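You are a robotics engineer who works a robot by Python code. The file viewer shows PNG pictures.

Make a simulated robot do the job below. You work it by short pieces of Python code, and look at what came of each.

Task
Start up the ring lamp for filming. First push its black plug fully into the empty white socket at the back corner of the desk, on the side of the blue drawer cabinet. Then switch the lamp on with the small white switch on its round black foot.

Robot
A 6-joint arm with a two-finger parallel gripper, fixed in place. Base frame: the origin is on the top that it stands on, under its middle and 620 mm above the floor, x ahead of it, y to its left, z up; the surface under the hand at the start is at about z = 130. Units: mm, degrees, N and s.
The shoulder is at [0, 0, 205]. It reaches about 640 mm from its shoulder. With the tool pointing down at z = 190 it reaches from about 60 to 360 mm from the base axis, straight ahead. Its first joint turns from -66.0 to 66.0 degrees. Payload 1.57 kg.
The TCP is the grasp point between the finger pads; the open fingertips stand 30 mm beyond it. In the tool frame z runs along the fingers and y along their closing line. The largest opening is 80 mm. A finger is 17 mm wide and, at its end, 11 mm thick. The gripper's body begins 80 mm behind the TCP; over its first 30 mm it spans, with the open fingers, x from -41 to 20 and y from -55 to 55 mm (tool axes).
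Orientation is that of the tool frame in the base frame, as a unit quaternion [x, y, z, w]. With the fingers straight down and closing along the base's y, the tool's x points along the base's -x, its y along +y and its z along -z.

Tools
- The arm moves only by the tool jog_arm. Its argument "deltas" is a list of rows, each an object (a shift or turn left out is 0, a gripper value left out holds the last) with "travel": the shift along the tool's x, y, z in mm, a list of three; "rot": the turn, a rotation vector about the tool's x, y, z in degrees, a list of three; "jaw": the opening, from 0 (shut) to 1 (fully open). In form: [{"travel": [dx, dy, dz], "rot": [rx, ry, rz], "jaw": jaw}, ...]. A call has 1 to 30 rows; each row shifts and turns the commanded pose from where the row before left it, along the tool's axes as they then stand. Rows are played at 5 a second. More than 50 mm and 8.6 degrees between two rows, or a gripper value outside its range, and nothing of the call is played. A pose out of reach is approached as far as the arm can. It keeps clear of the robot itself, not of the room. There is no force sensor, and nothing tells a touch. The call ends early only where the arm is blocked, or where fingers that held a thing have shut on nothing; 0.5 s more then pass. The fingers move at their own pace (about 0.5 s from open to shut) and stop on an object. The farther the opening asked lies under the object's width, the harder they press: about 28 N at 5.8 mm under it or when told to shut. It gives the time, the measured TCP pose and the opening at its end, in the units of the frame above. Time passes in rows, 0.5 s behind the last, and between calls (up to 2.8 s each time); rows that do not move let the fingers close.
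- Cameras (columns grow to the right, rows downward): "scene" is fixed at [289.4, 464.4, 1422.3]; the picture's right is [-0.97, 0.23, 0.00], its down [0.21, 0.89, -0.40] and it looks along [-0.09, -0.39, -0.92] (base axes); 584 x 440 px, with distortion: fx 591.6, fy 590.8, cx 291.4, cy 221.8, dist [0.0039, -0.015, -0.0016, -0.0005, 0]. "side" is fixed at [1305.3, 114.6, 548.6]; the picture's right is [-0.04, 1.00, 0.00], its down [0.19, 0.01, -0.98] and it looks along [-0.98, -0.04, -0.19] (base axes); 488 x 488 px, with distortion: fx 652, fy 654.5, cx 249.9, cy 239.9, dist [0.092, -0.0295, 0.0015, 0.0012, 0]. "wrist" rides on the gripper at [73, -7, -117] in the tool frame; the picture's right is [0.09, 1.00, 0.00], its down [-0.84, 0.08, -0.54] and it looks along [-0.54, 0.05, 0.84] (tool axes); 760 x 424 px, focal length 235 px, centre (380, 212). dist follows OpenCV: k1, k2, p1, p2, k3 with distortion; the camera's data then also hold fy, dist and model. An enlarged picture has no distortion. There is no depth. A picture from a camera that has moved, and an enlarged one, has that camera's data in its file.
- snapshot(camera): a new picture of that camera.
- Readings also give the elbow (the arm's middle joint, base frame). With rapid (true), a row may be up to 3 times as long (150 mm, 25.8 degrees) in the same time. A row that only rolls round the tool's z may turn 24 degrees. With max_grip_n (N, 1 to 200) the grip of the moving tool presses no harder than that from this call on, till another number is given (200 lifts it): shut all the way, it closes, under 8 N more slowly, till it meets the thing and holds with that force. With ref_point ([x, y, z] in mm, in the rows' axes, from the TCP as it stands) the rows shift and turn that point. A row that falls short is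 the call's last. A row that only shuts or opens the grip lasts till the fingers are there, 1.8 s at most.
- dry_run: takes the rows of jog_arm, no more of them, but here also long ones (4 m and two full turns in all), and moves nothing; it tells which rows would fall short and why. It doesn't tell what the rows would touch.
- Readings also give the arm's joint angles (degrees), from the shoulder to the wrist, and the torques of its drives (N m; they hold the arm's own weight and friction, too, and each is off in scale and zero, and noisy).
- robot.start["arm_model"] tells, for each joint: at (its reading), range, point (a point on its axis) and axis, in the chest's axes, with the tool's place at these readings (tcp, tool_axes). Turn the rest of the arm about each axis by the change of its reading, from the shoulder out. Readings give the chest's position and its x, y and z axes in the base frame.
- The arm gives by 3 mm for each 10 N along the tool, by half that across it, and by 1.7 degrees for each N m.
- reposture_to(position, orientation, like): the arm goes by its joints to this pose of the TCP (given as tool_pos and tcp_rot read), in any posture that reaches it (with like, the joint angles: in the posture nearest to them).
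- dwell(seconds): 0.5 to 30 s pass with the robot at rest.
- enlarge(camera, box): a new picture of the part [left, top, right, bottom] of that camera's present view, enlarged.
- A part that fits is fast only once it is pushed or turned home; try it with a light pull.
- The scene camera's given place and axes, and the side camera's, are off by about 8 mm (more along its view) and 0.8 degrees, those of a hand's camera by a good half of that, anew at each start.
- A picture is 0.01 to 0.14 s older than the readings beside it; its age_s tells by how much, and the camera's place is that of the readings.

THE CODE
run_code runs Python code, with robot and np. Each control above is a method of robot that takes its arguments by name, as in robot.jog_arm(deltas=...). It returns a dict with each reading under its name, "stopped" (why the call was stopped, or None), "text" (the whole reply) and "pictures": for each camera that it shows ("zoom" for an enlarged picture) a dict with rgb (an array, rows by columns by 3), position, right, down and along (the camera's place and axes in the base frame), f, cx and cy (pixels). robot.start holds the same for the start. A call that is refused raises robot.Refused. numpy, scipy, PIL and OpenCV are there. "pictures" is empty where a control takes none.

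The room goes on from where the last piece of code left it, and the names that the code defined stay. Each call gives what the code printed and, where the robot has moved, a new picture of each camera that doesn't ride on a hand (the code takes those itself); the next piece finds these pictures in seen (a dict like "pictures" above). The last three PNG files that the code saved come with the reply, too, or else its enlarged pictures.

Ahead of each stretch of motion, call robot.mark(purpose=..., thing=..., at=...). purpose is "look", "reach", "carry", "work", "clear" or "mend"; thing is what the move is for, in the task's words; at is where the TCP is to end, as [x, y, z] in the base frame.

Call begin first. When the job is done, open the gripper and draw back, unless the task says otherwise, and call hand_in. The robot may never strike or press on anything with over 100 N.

Request:
begin()

```text
The code runs in /workdir/runs/start0.
time: 0.0
tool_pos: [188.7, -33.3, 268.5]
tcp_rot: [0.0, 1.0, 0.0, 0.001]
grip_width: 80.1
joint angles: [-2.2, -6.3, 0.0, 88.4, 0.0, 97.9, 2.2]
joint torques: [-0.16, -2.22, -0.09, -2.19, -0.37, 0.03, 0.0]
elbow: [-1.7, -1.9, 432.0]
chest position: [0.3, -0.3, 205.3]
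chest axes: [[1.0, 0.0, 0.0], [0.0, 1.0, 0.0], [0.0, 0.0, 1.0]]
at 0 s; pictures: scene, side
```

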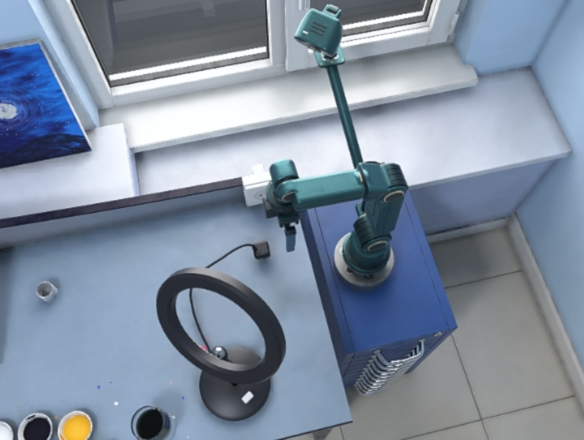

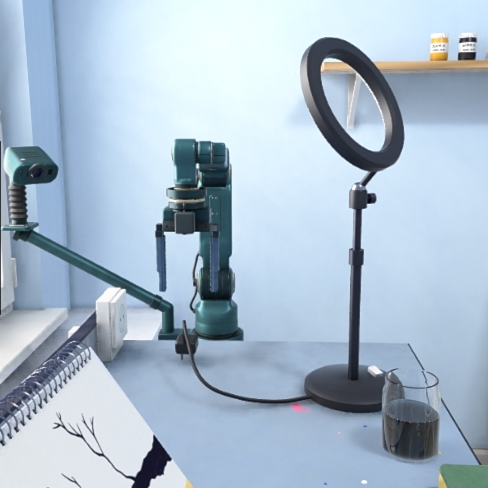

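```python
from PIL import Image
import json
print({k:v for k,v in robot.start.items() if k not in('pictures',)})
for k,p in robot.start['pictures'].items():
    print(k,{a:b for a,b in p.items() if a!='rgb'})
def save(p,name,s=1):
    im=Image.fromarray(np.asarray(p['rgb']).astype('uint8'))
    if s!=1: im=im.resize((int(im.width*s),int(im.height*s)),Image.LANCZOS)
    im.save(name)
w0=robot.snapshot(camera='wrist'); print(w0['text'])
w0=w0['pictures']['wrist']; print({a:b for a,b in w0.items() if a!='rgb'})
save(w0,'w0.png',2)
z1=robot.enlarge(camera='scene',box=[220,150,320,280])['pictures']['zoom'];save(z1,'z1.png')
z2=robot.enlarge(camera='side',box=[85,270,215,380])['pictures']['zoom'];save(z2,'z2.png')
print(z1['rgb'].shape,{a:b for a,b in z1.items() if a!='rgb'})
print(z2['rgb'].shape,{a:b for a,b in z2.items() if a!='rgb'})
```

```text
{'stopped': None, 'text': 'time: 0.0\ntool_pos: [188.7, -33.3, 268.5]\ntcp_rot: [0.0, 1.0, 0.0, 0.001]\ngrip_width: 80.1\njoint angles: [-2.2, -6.3, 0.0, 88.4, 0.0, 97.9, 2.2]\njoint torques: [-0.16, -2.22, -0.09, -2.19, -0.37, 0.03, 0.0]\nelbow: [-1.7, -1.9, 432.0]\nchest position: [0.3, -0.3, 205.3]\nchest axes: [[1.0, 0.0, 0.0], [0.0, 1.0, 0.0], [0.0, 0.0, 1.0]]', 'time': 0.0, 'tool_pos': [188.7, -33.3, 268.5], 'tcp_rot': [0.0, 1.0, 0.0, 0.001], 'grip_width': 80.1, 'joint angles': [-2.2, -6.3, 0.0, 88.4, 0.0, 97.9, 2.2], 'joint torques': [-0.16, -2.22, -0.09, -2.19, -0.37, 0.03, 0.0], 'elbow': [-1.7, -1.9, 432.0], 'chest position': [0.3, -0.3, 205.3], 'chest axes': [[1.0, 0.0, 0.0], [0.0, 1.0, 0.0], [0.0, 0.0, 1.0]], 'arm_model': {'at': [-2.23, -6.29, 0.0, 88.36, 0.05, 97.87, 2.24], 'range': [[-64.0, 64.0], [-84.0, 118.0], [0.0, 0.0], [2.0, 147.0], [-164.0, 164.0], [-115.0, 115.0], [-172.0, 172.0]], 'point': [[0.0, 0.0, -105.0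], [0.0, 0.0, 0.0], [-7.4, -0.3, 67.6], [-1.5, -0.1, 228.0], [56.4, 2.2, 259.8], [188.0, -33.1, 277.9], [188.1, -33.1, 218.9]], 'axis': [[0.0, 0.0, -1.0], [-0.0388, 0.9992, 0.0], [0.0, 0.0, 0.0], [-0.0388, 0.9992, 0.0], [0.9897, 0.0385, 0.1379], [-0.039, 0.9992, 0.0008], [0.001, 0.0009, -1.0]], 'slides': [False, False, False, False, False, False, False], 'tcp': [188.3, -33.0, 63.9], 'tool_axes': [[-1.0, 0.0001, -0.001], [0.0001, 1.0, 0.0009], [0.001, 0.0009, -1.0]]}}
scene {'position': array([ 289.4,  464.4, 1422.3]), 'right': array([-0.9724,  0.2333,  0.    ]), 'down': array([ 0.2136,  0.8903, -0.4023]), 'along': array([-0.0939, -0.3912, -0.9155]), 'f': 591.6, 'cx': 291.4, 'cy': 221.8, 'fy': 590.8, 'dist': array([ 0.0039, -0.015 , -0.0016, -0.0005,  0.    ]), 'model': 'radial', 'age_s': 0.118}
wrist {'position': array([115.6, -39.7, 386. ]), 'right': array([-9.170e-02,  9.958e-01,  1.000e-04]), 'down': array([0.8363, 0.077 , 0.5428]), 'along': array([ 0.5405,  0.0498, -0.8399]), 'f': 235.2, 'cx': 380.0, 'cy': 212.0, 'age_s': 0.018}
side {'position': array([1305.3,  114.6,  548.6]), 'right': array([-0.0373,  0.9993,  0.    ]), 'down': array([ 0.1854,  0.0069, -0.9826]), 'along': array([-0.982 , -0.0366, -0.1855]), 'f': 652.0, 'cx': 249.9, 'cy': 239.9, 'fy': 654.5, 'dist': array([ 0.092 , -0.0295,  0.0015,  0.0012,  0.    ]), 'model': 'radial', 'age_s': 0.058}
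taken
{'position': array([115.6, -39.7, 386. ]), 'right': array([-9.170e-02,  9.958e-01,  1.000e-04]), 'down': array([0.8363, 0.077 , 0.5428]), 'along': array([ 0.5405,  0.0498, -0.8399]), 'f': 235.2, 'cx': 380.0, 'cy': 212.0, 'age_s': 0.018}
(443, 584, 3) {'position': array([ 289.4,  464.4, 1422.3]), 'right': array([-0.9724,  0.2333,  0.    ]), 'down': array([ 0.2136,  0.8903, -0.4023]), 'along': array([-0.0939, -0.3912, -0.9155]), 'f': 2011.7, 'cx': 364.6, 'cy': 244.3, 'age_s': 0.118}
(488, 488, 3) {'position': array([1305.3,  114.6,  548.6]), 'right': array([-0.0373,  0.9993,  0.    ]), 'down': array([ 0.1854,  0.0069, -0.9826]), 'along': array([-0.982 , -0.0366, -0.1855]), 'f': 2460.2, 'cx': 619.1, 'cy': -74.3, 'age_s': 0.058}
at 0 s; pictures: w0.png, z1.png, z2.png
```

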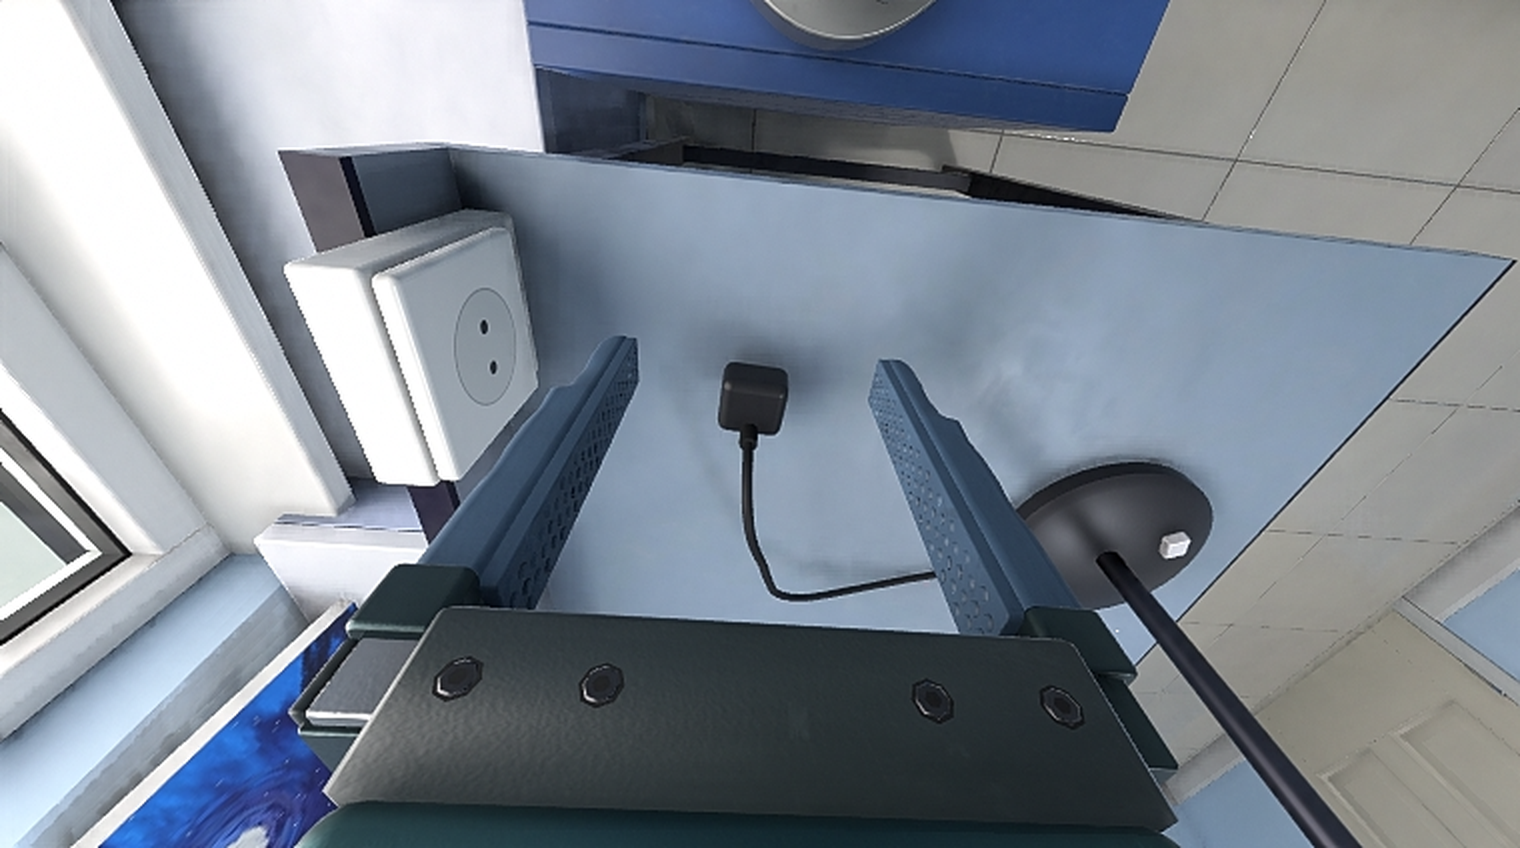

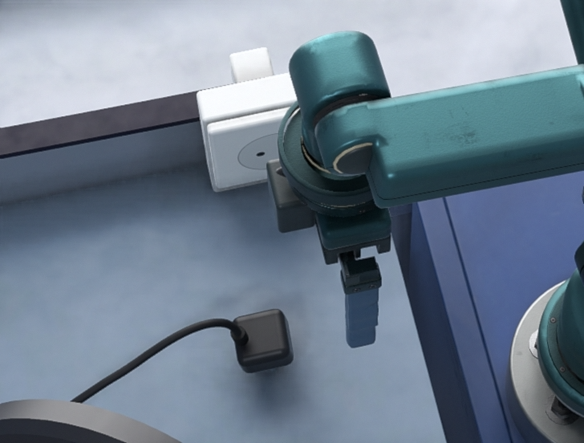

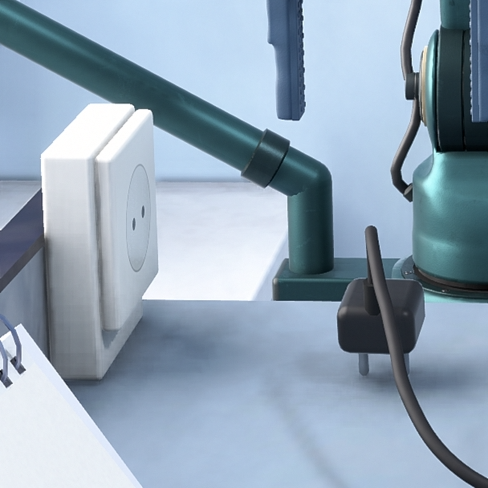

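```python
def enl(cam,box,name=None,s=1):
    z=robot.enlarge(camera=cam,box=box)['pictures']['zoom']
    if name: save(z,name,s)
    return z
zs_plug=enl('side',[160,310,215,365],'a.png',2)
zc_plug=enl('scene',[235,228,288,268],'b.png',2)
zw_plug=enl('wrist',[320,165,440,232],'c.png',2)
for z in (zs_plug,zc_plug,zw_plug): print(z['rgb'].shape,{a:b for a,b in z.items() if a!='rgb'})
```

```text
(488, 488, 3) {'position': array([1305.3,  114.6,  548.6]), 'right': array([-0.0373,  0.9993,  0.    ]), 'down': array([ 0.1854,  0.0069, -0.9826]), 'along': array([-0.982 , -0.0366, -0.1855]), 'f': 5797.6, 'cx': 797.6, 'cy': -616.9, 'age_s': 0.058}
(443, 584, 3) {'position': array([ 289.4,  464.4, 1422.3]), 'right': array([-0.9724,  0.2333,  0.    ]), 'down': array([ 0.2136,  0.8903, -0.4023]), 'along': array([-0.0939, -0.3912, -0.9155]), 'f': 6520.9, 'cx': 621.4, 'cy': -68.0, 'age_s': 0.118}
(424, 760, 3) {'position': array([115.6, -39.7, 386. ]), 'right': array([-9.170e-02,  9.958e-01,  1.000e-04]), 'down': array([0.8363, 0.077 , 0.5428]), 'along': array([ 0.5405,  0.0498, -0.8399]), 'f': 1488.2, 'cx': 380.0, 'cy': 297.4, 'age_s': 0.018}
at 0 s; pictures: a.png, b.png, c.png
```

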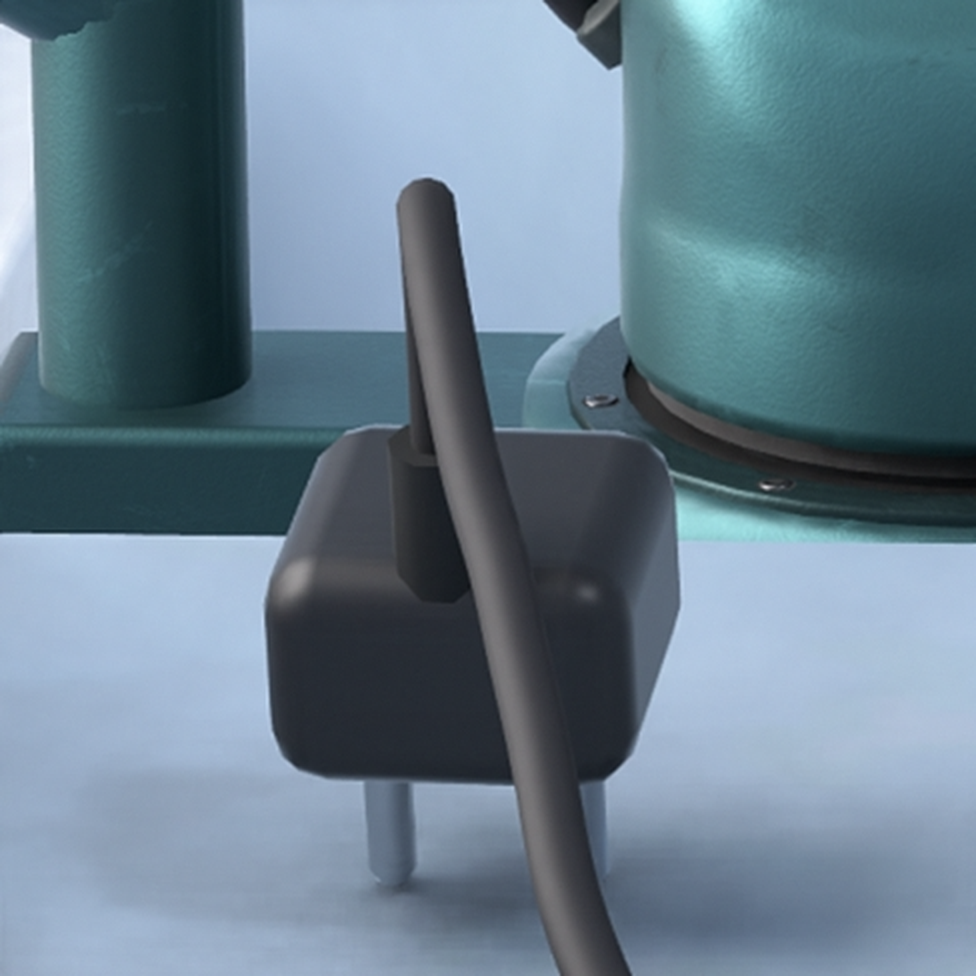

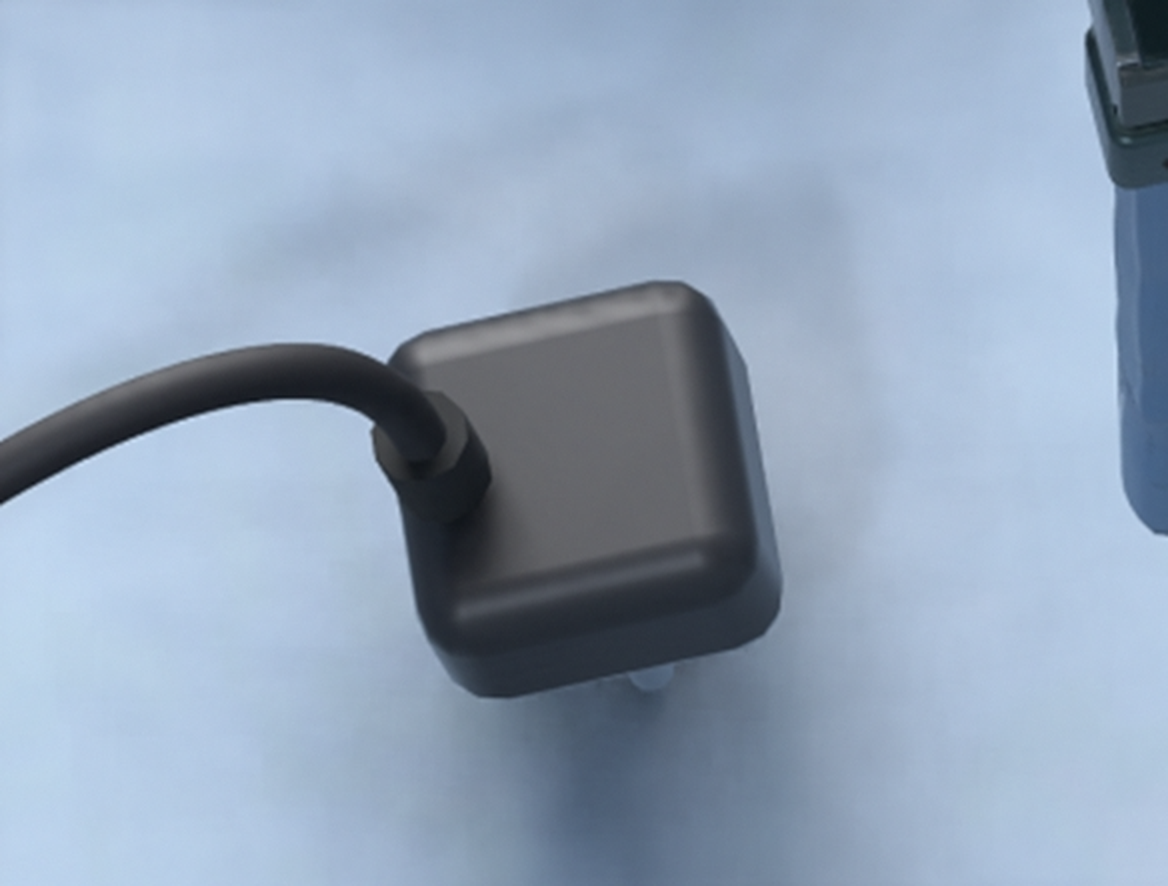

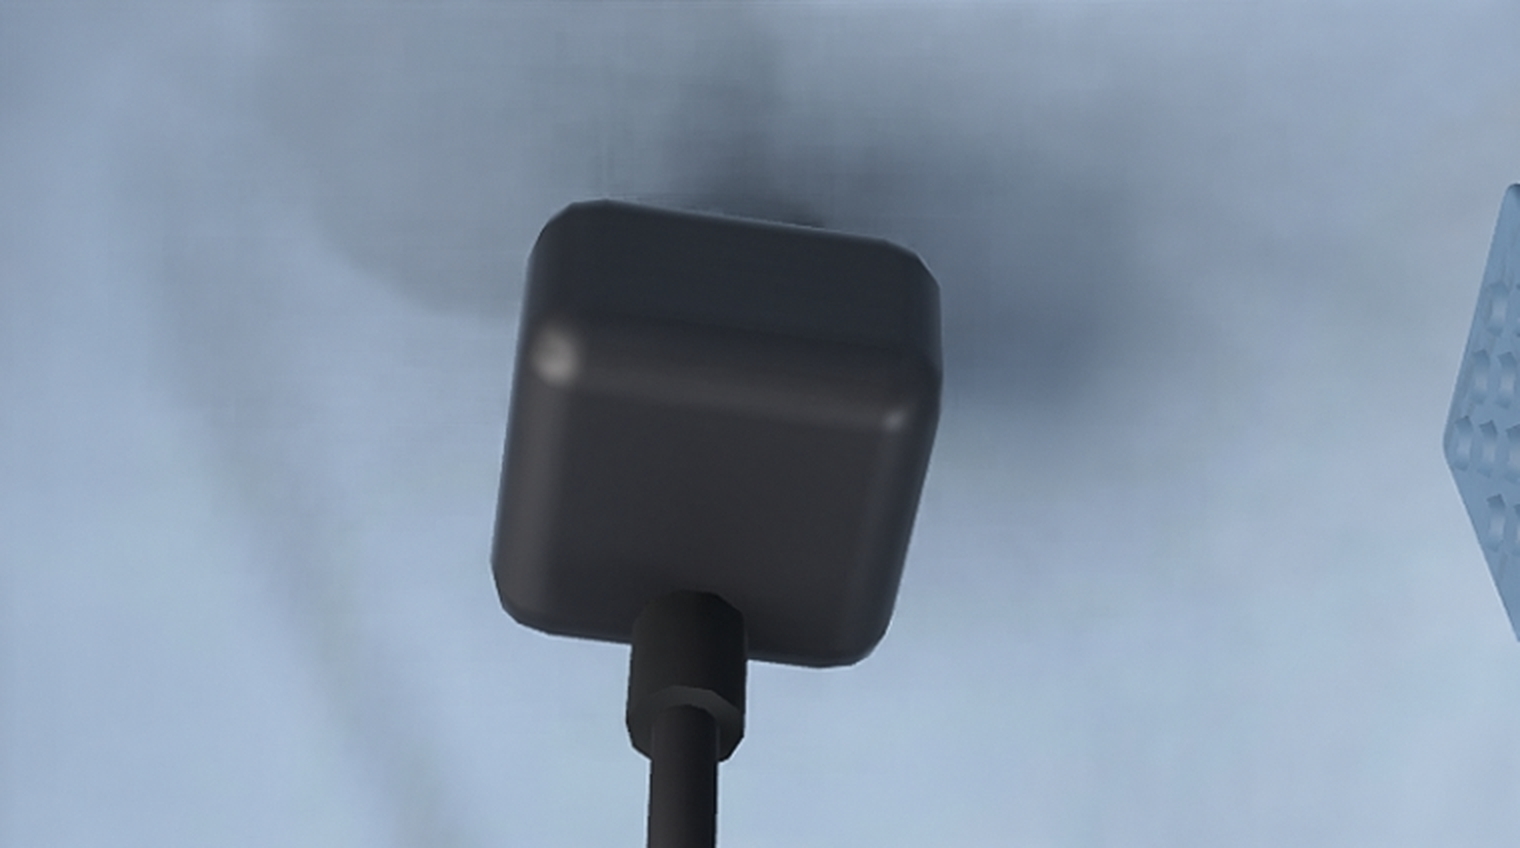

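```python
zs_so=enl('side',[80,280,165,365],'a.png',2)
zc_so=enl('scene',[228,158,298,211],'b.png',2)
zw_so=enl('wrist',[100,90,380,255],'c.png',2)
for z in (zs_so,zc_so,zw_so): print(z['rgb'].shape,{a:b for a,b in z.items() if a in('f','cx','cy')})
```

```text
(488, 488, 3) {'f': 3768.4, 'cx': 976.4, 'cy': -228.8}
(443, 584, 3) {'f': 4936.9, 'cx': 528.9, 'cy': 532.8}
(424, 760, 3) {'f': 604.3, 'cx': 739.8, 'cy': 313.5}
at 0 s; pictures: a.png, b.png, c.png
```

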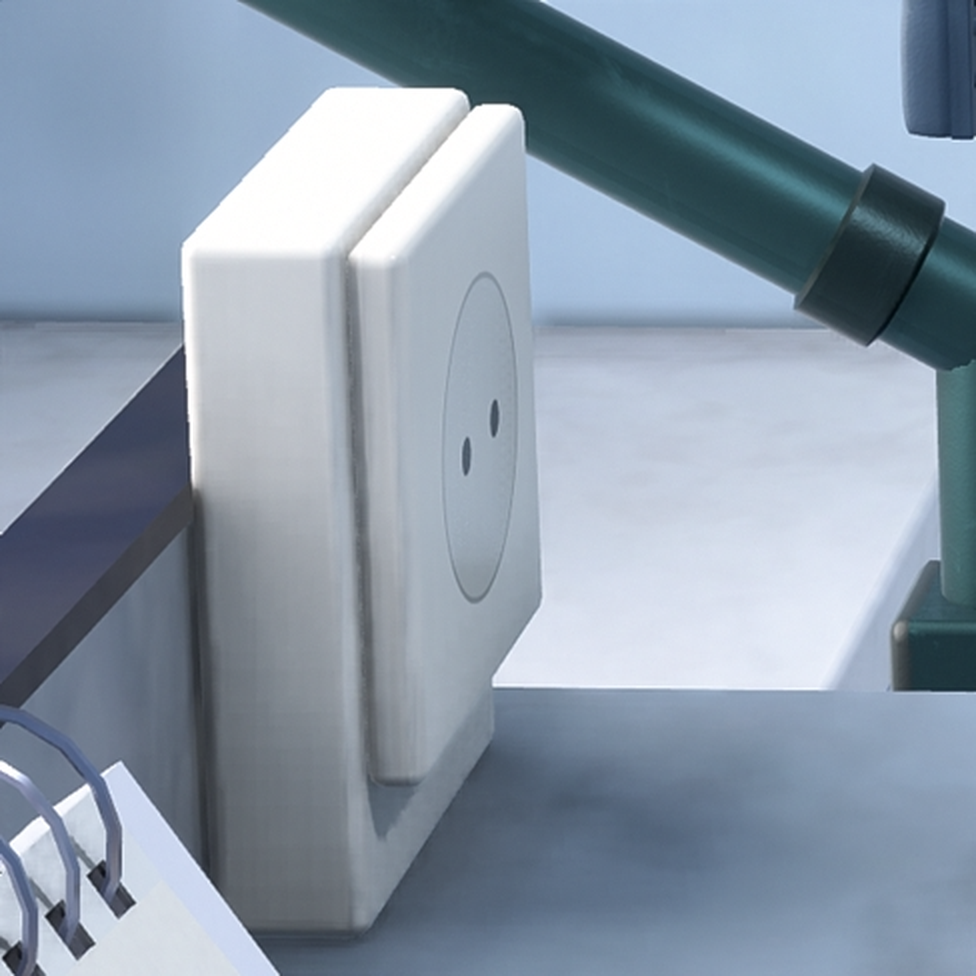

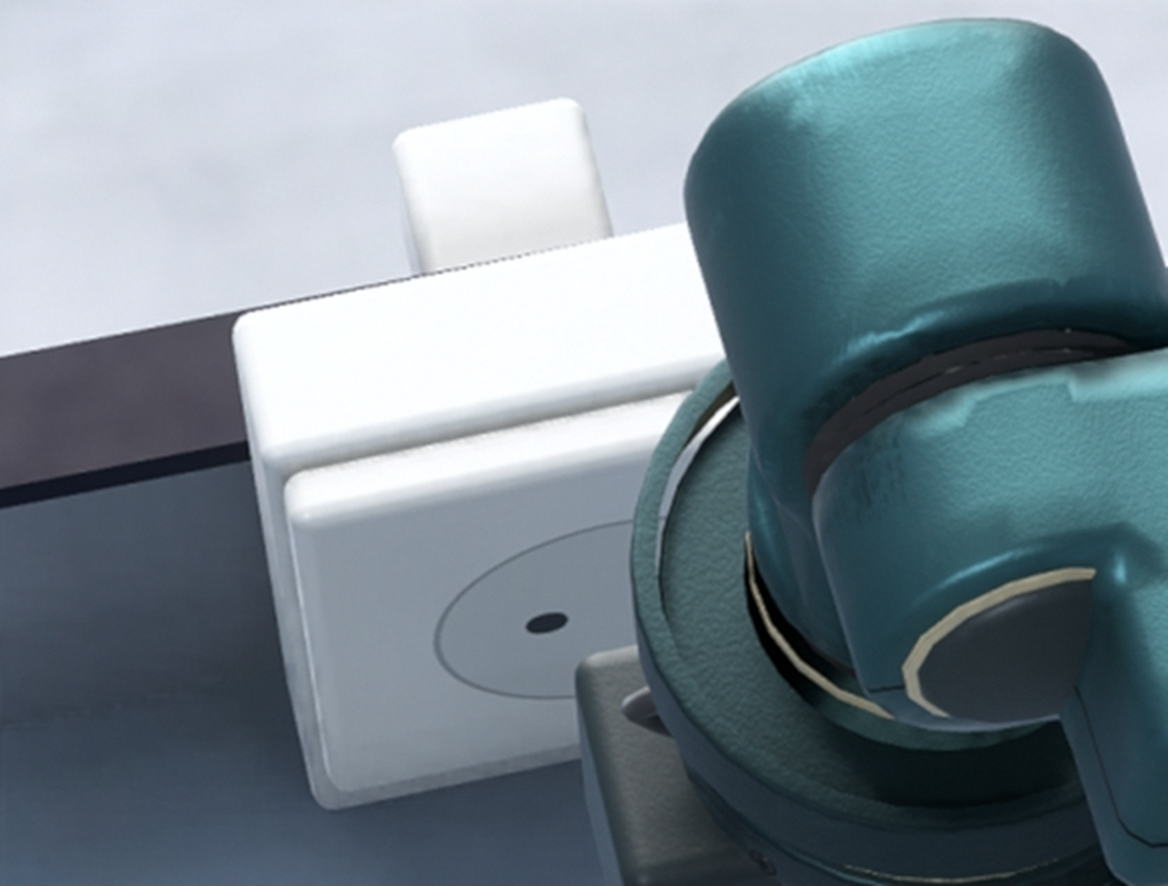

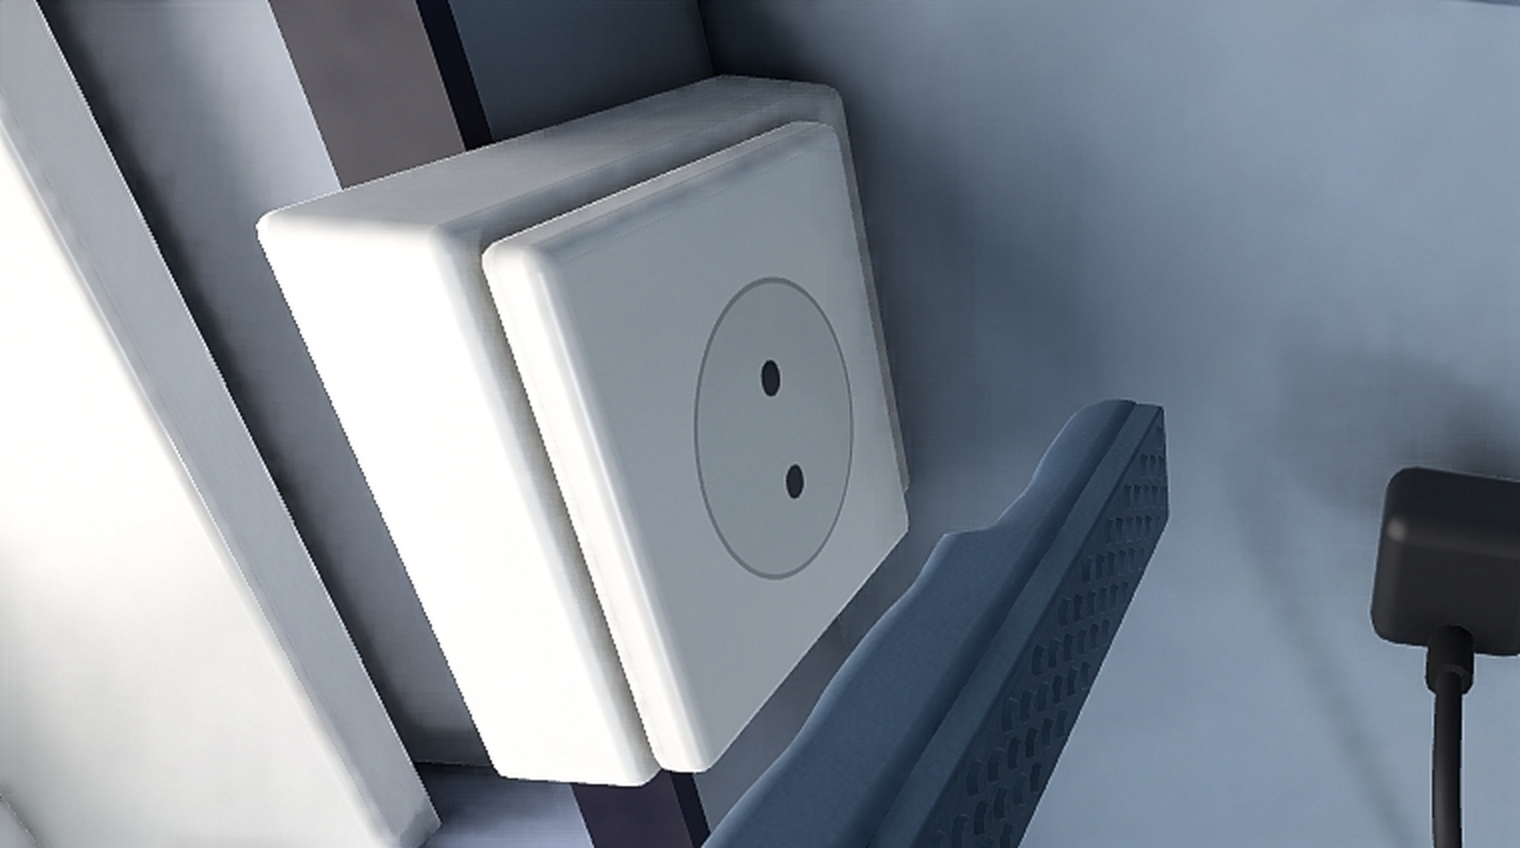

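```python
import cv2
from scipy.spatial.transform import Rotation as Rot
np.set_printoptions(precision=2,suppress=True,linewidth=160)
def ray(p,u,v,s=1):
    u/=s;v/=s
    if 'dist' in p and p.get('dist') is not None:
        K=np.array([[p['f'],0,p['cx']],[0,p['fy'],p['cy']],[0,0,1]])
        x,y=cv2.undistortPoints(np.array([[[u,v]]],float),K,np.array(p['dist']))[0,0]
    else:
        x=(u-p['cx'])/p['f'];y=(v-p['cy'])/p['f']
    d=p['along']+x*p['right']+y*p['down']
    return np.array(p['position'],float),d/np.linalg.norm(d)
def tri(rs):
    A=np.zeros((3,3));b=np.zeros(3)
    for o,d in rs:
        M=np.eye(3)-np.outer(d,d);A+=M;b+=M@o
    X=np.linalg.solve(A,b)
    return X,[float(round(np.linalg.norm(np.cross(X-o,d)),1)) for o,d in rs]
def onplane(r,ax,val):
    o,d=r;return o+d*(val-o[ax])/d[ax]
def proj(p,X,s=1):
    d=np.asarray(X,float)-p['position']
    z=d@p['along'];return np.stack([(d@p['right'])/z*p['f']+p['cx'],(d@p['down'])/z*p['f']+p['cy']],-1)*s
print('hole far',tri([ray(zs_so,466.5,456,2),ray(zc_so,546,623,2),ray(zw_so,795,481.5,2)]))
print('hole far',tri([ray(zs_so,466.5,456,2),ray(zw_so,795,481.5,2)]))
print('hole far',tri([ray(zs_so,466.5,456,2),ray(zc_so,546,623,2)]))
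print('hole near',tri([ray(zs_so,494.5,418,2),ray(zw_so,770.5,378,2)]))
print('relief top',tri([ray(zs_plug,428,445,2),ray(zc_plug,421,436,2),ray(zw_plug,685,725,2)]))
print('relief base',tri([ray(zs_plug,437,580,2),ray(zc_plug,447,480,2),ray(zw_plug,690,625,2)]))
print('pin +y',tri([ray(zs_plug,588,885,2),ray(zc_plug,652,680,2)]))
print('pin -y',onplane(ray(zs_plug,392,882,2),2,130),onplane(ray(zs_plug,588,885,2),2,130))
print('top centre',tri([ray(zs_plug,475,505,2),ray(zc_plug,565,450,2),ray(zw_plug,712,510,2)]))
zs_sw=enl('side',[340,345,400,405],'a.png',2)
zc_sw=enl('scene',[190,358,285,430],'b.png',2)
zw_sw=enl('wrist',[510,230,640,302],'c.png',2)
```

```text
hole far (array([ 217.23, -146.83,  198.48]), [5.0, 6.2, 1.1])
hole far (array([ 217.47, -149.72,  199.62]), [1.9, 1.9])
hole far (array([ 217.31, -146.32,  198.23]), [5.6, 5.6])
hole near (array([ 198.72, -149.69,  199.75]), [2.0, 2.0])
relief top (array([258.28, -30.43, 184.92]), [5.7, 7.8, 2.4])
relief base (array([256.79, -30.26, 171.31]), [5.3, 7.6, 2.5])
pin +y (array([239.27, -16.76, 134.33]), [6.9, 6.9])
pin -y [221.73 -44.94 130.  ] [221.82 -25.46 130.  ]
top centre (array([243.87, -29.07, 174.14]), [4.7, 7.2, 2.8])
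at 0 s; pictures: a.png, b.png, c.png
```

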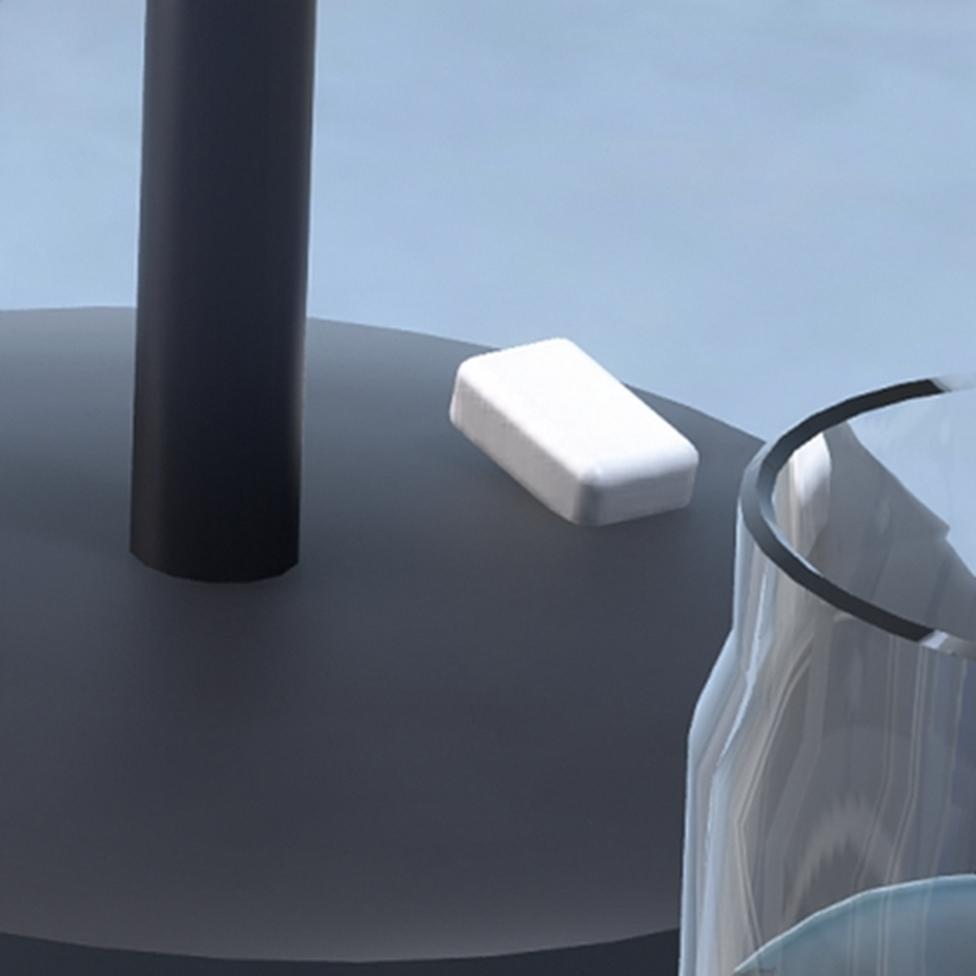

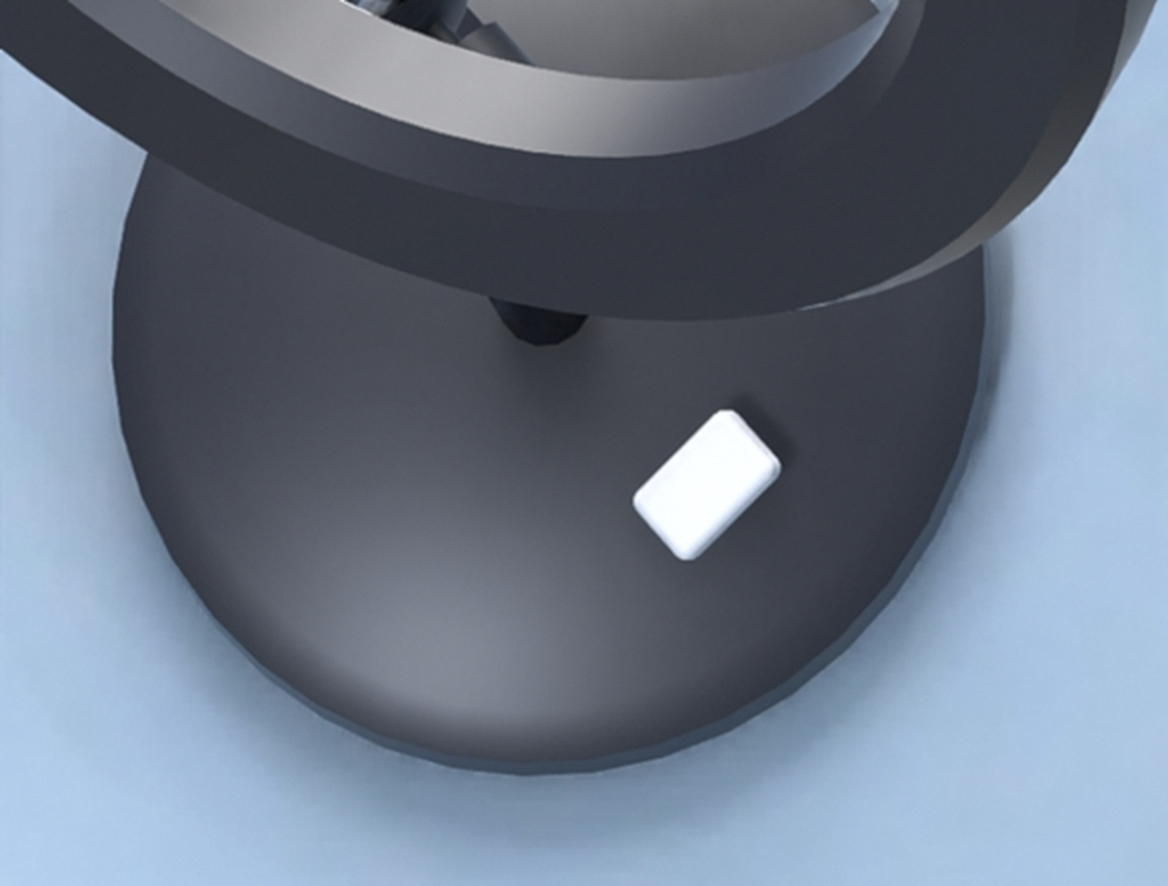

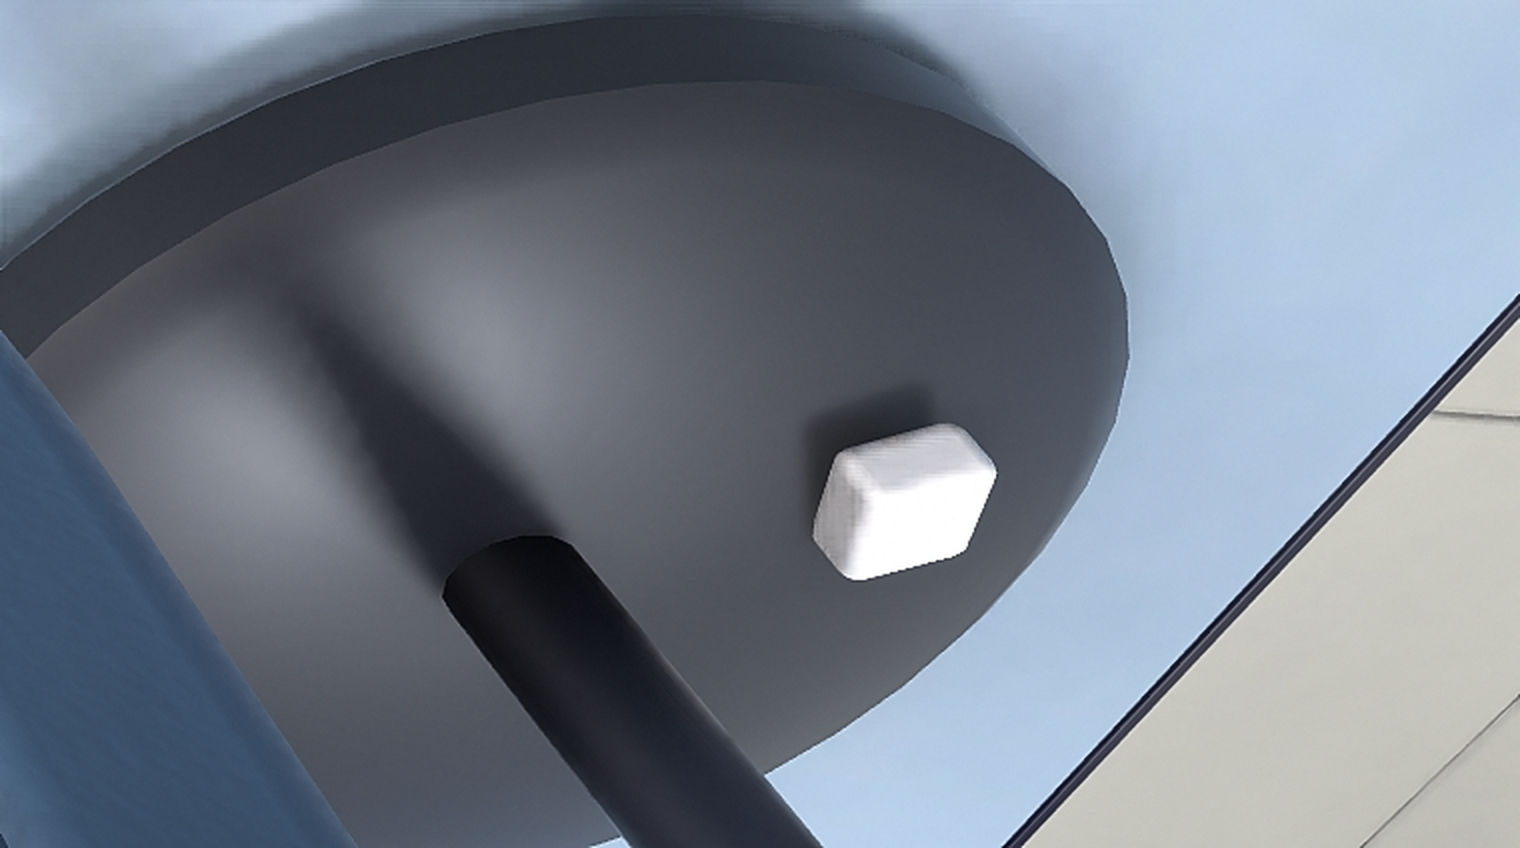

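```python
zs_f0=enl('side',[145,215,230,300],'a.png',2)
zc_f0=enl('scene',[258,208,324,258],'b.png',2)
zw_f0=enl('wrist',[290,145,470,245],'c.png',2)
```

```text
at 0 s; pictures: a.png, b.png, c.png
```

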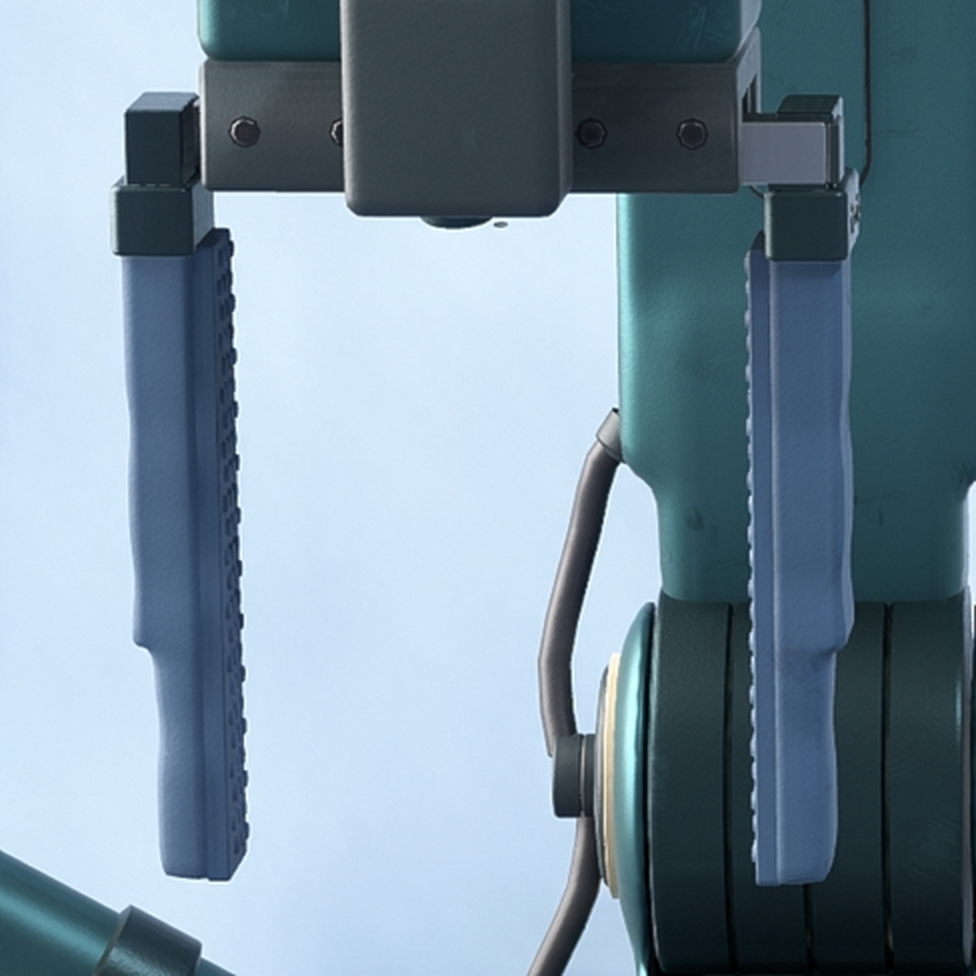

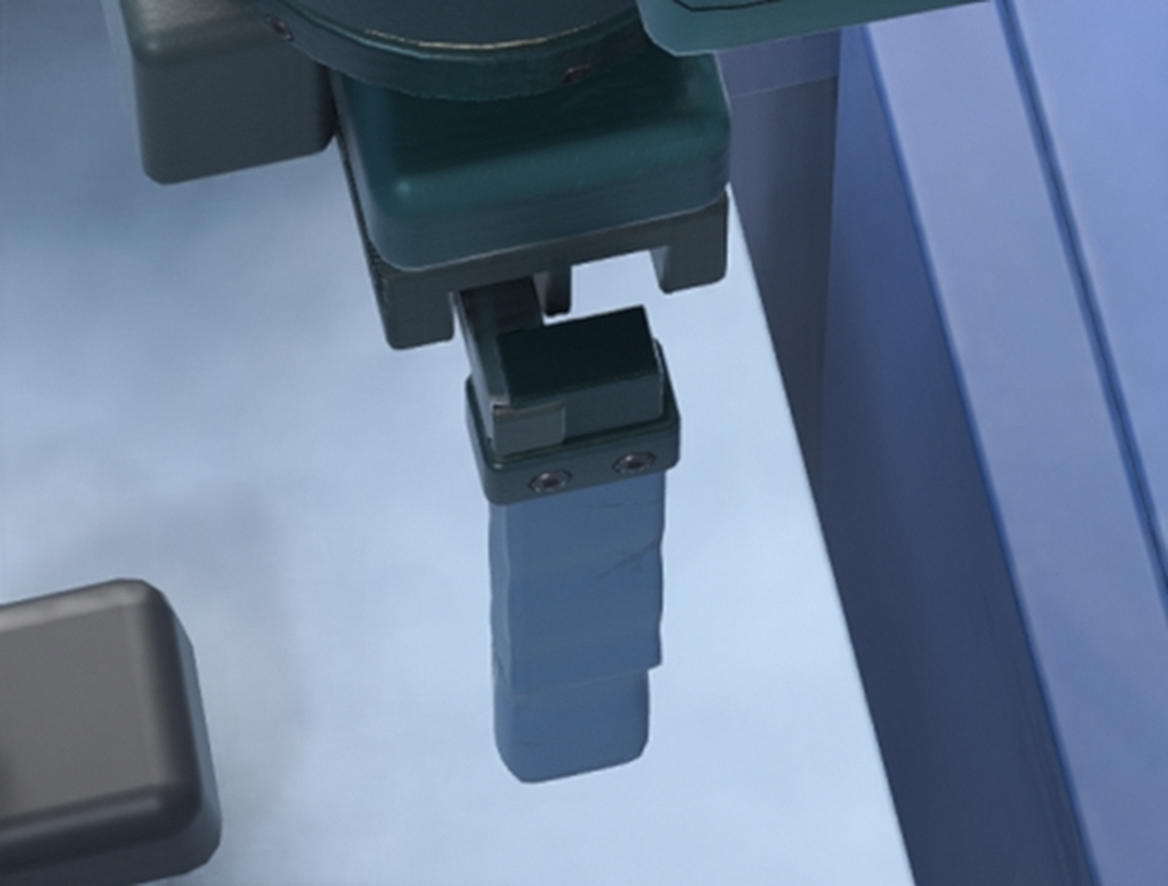

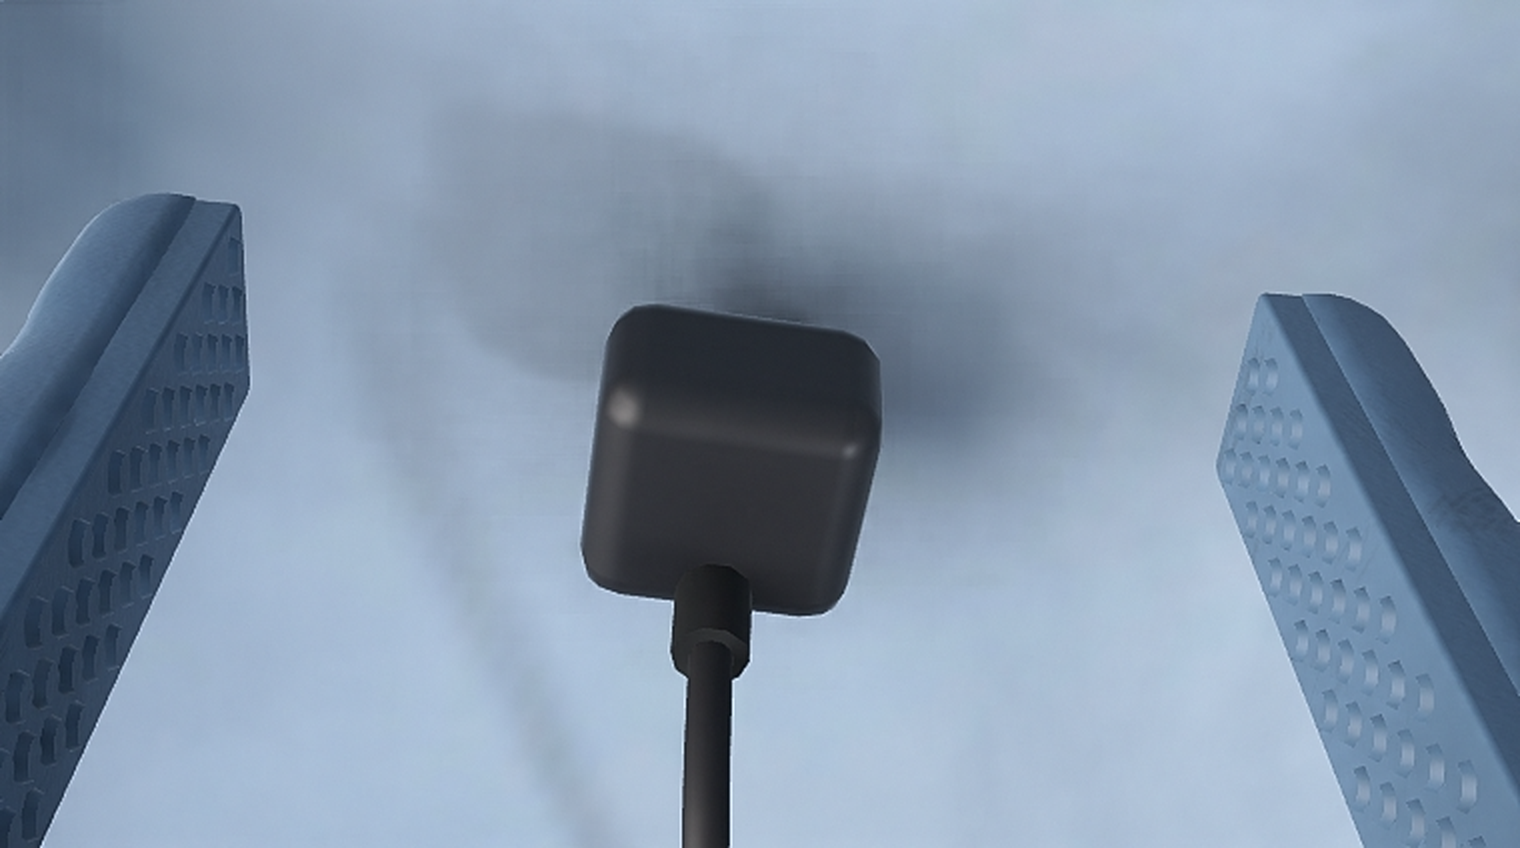

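```python
from scipy.optimize import least_squares
def pose_of(r): return np.array(r['tool_pos'],float),Rot.from_quat(r['tcp_rot']).as_matrix()
P0=pose_of(robot.start)
OBS=[] # (name, cam, pic, u, v, pose, sigma px(2x))
def ob(name,cam,pic,u,v,pose,sig=2.): OBS.append((name,cam,{k:x for k,x in pic.items() if k!='rgb'},u,v,pose,sig))
def corr(cam,p,pose,C):
    c=C[cam];B=np.stack([p['right'],p['down'],p['along']],1)
    dR=Rot.from_rotvec(np.radians(c[3:])).as_matrix()
    B2=B@dR
    q=dict(p);q['position']=p['position']+B@c[:3];q['right'],q['down'],q['along']=B2.T
    return q
PRI={'T:Ln':([8.3,-40.4,30],[.7,.4,.5]),'T:Lf':([-8.3,-40.4,30],[.7,.4,.5]),'T:Rn':([8.3,40.4,30],[.7,.4,.5]),'T:Rf':([-8.3,40.4,30],[.7,.4,.5]),
     'T:Rout':([0,50,29.3],[.3,1,1])}
ob('T:Ln','wrist',zw_f0,240,204,P0);ob('T:Lf','wrist',zw_f0,250,388,P0);ob('T:Rn','wrist',zw_f0,1262,292,P0);ob('T:Rf','wrist',zw_f0,1216,468,P0)
ob('T:Lf','side',zs_f0,231,881,P0);ob('T:Rf','side',zs_f0,756,886,P0);ob('T:Ln','side',zs_f0,246,851,P0,3)
ob('T:Rout','scene',zc_f0,579,773,P0,3)
ob('hf','side',zs_so,466.5,456,P0,1);ob('hf','scene',zc_so,546,623,P0,1);ob('hf','wrist',zw_so,795,481.5,P0,1)
ob('hn','side',zs_so,494.5,418,P0,1);ob('hn','wrist',zw_so,770.5,378,P0,1)
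ob('rt','side',zs_plug,432,447,P0,5);ob('rt','scene',zc_plug,421,436,P0,4);ob('rt','wrist',zw_plug,685,728,P0,5)
ob('pinR','side',zs_plug,586,880,P0,4);ob('pinR','scene',zc_plug,652,675,P0,5)
ob('sw','side',zs_sw,578,405,P0,6);ob('sw','scene',zc_sw,707,483,P0,4);ob('sw','wrist',zw_sw,922,522,P0,6)
ob('pole','side',zs_sw,215,550,P0,5);ob('pole','scene',zc_sw,541,300,P0,6);ob('pole','wrist',zw_sw,510,576,P0,6)
ob('plTF','side',zs_so,393,259,P0,5);ob('plTF','scene',zc_so,298,518,P0,6);ob('plTF','wrist',zw_so,704,766,P0,5)
ob('plTN','side',zs_so,519,109,P0,5);ob('plTN','wrist',zw_so,535,255,P0,7)
EXTRA=[lambda X:[(X['pinR'][2]-131)/3]]
def BA(verbose=True):
    names=sorted({o[0] for o in OBS});cams=['side','scene','wrist']
    x0=[0.]*18
    for n in names:
        if n in PRI: x0+=list(PRI[n][0])
        else:
            rs=[]
            for o in OBS:
                if o[0]==n:
                    a,d=ray(o[2],o[3],o[4],2)
                    if n.startswith('T:'): a,d=o[5][1].T@(a-o[5][0]),o[5][1].T@d
                    rs.append((a,d))
            x0+=list(tri(rs)[0])
    def un(x): return {c:x[6*i:6*i+6] for i,c in enumerate(cams)},{n:x[18+3*i:21+3*i] for i,n in enumerate(names)}
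    def res(x):
        C,X=un(x);r=[]
        for n,cam,p,u,v,pose,sig in OBS:
            W=X[n] if not n.startswith('T:') else pose[0]+pose[1]@X[n]
            r+=list((proj(corr(cam,p,pose,C),W,2)-[u,v])/sig)
        for c in cams:
            k=.55 if c=='wrist' else 1
            r+=list(C[c]/(k*np.array([5,5,8,.5,.5,.5])))
        for n in PRI:
            if n in X: r+=list((X[n]-PRI[n][0])/np.array(PRI[n][1]))
        for e in EXTRA: r+=list(e(X))
        return np.array(r)
    s=least_squares(res,np.array(x0,float),loss='soft_l1')
    C,X=un(s.x)
    sd=np.sqrt(np.diag(np.linalg.pinv(s.jac.T@s.jac)));Cs,Xs=un(sd)
    if verbose:
        for c in cams: print(c,C[c],Cs[c])
        for n in names: print(n,X[n],Xs[n])
        r=s.fun
        print([(o[0],o[1],np.round(r[2*i:2*i+2],1).tolist()) for i,o in enumerate(OBS) if np.abs(r[2*i:2*i+2]).max()>1.5])
    return C,X
C,X=BA()
zs_d=enl('side',[380,325,440,385],'a.png',2)
zc_d=enl('scene',[310,385,382,440],'b.png',2)
zw_d=enl('wrist',[660,100,760,156],'c.png',2)
```

```text
side [ 0.13  2.96 -0.03 -0.2   0.15  0.18] [4.17 5.02 5.49 0.26 0.21 0.24]
scene [-0.74 -1.55 26.66  0.21 -0.21 -0.11] [4.45 4.67 5.97 0.2  0.2  0.24]
wrist [ 0.25 -0.3   1.96 -0.12  0.11 -0.01] [0.71 0.81 0.79 0.24 0.22 0.21]
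T:Lf [ -8.05 -40.57  30.01] [0.4  0.31 0.37]
T:Ln [  8.29 -40.61  29.81] [0.4  0.32 0.41]
T:Rf [-8.29 40.52 30.15] [0.39 0.3  0.4 ]
T:Rn [ 8.23 40.57 29.9 ] [0.41 0.32 0.48]
T:Rout [-0.03 50.58 29.52] [0.28 0.7  1.  ]
hf [ 219.82 -148.49  194.77] [0.62 0.62 0.59]
hn [ 200.87 -148.47  194.78] [0.6  0.61 0.59]
pinR [241.48 -20.83 130.95] [0.78 0.64 0.78]
plTF [ 250.7  -150.78  234.76] [0.91 0.81 0.86]
plTN [ 169.22 -150.17  235.33] [0.95 0.85 0.91]
pole [360.71 238.25 150.31] [1.52 1.43 1.43]
rt [260.67 -31.99 181.81] [0.65 0.51 0.67]
sw [339.92 274.8  156.73] [1.45 1.56 1.5 ]
[]
at 0 s; pictures: a.png, b.png, c.png
```

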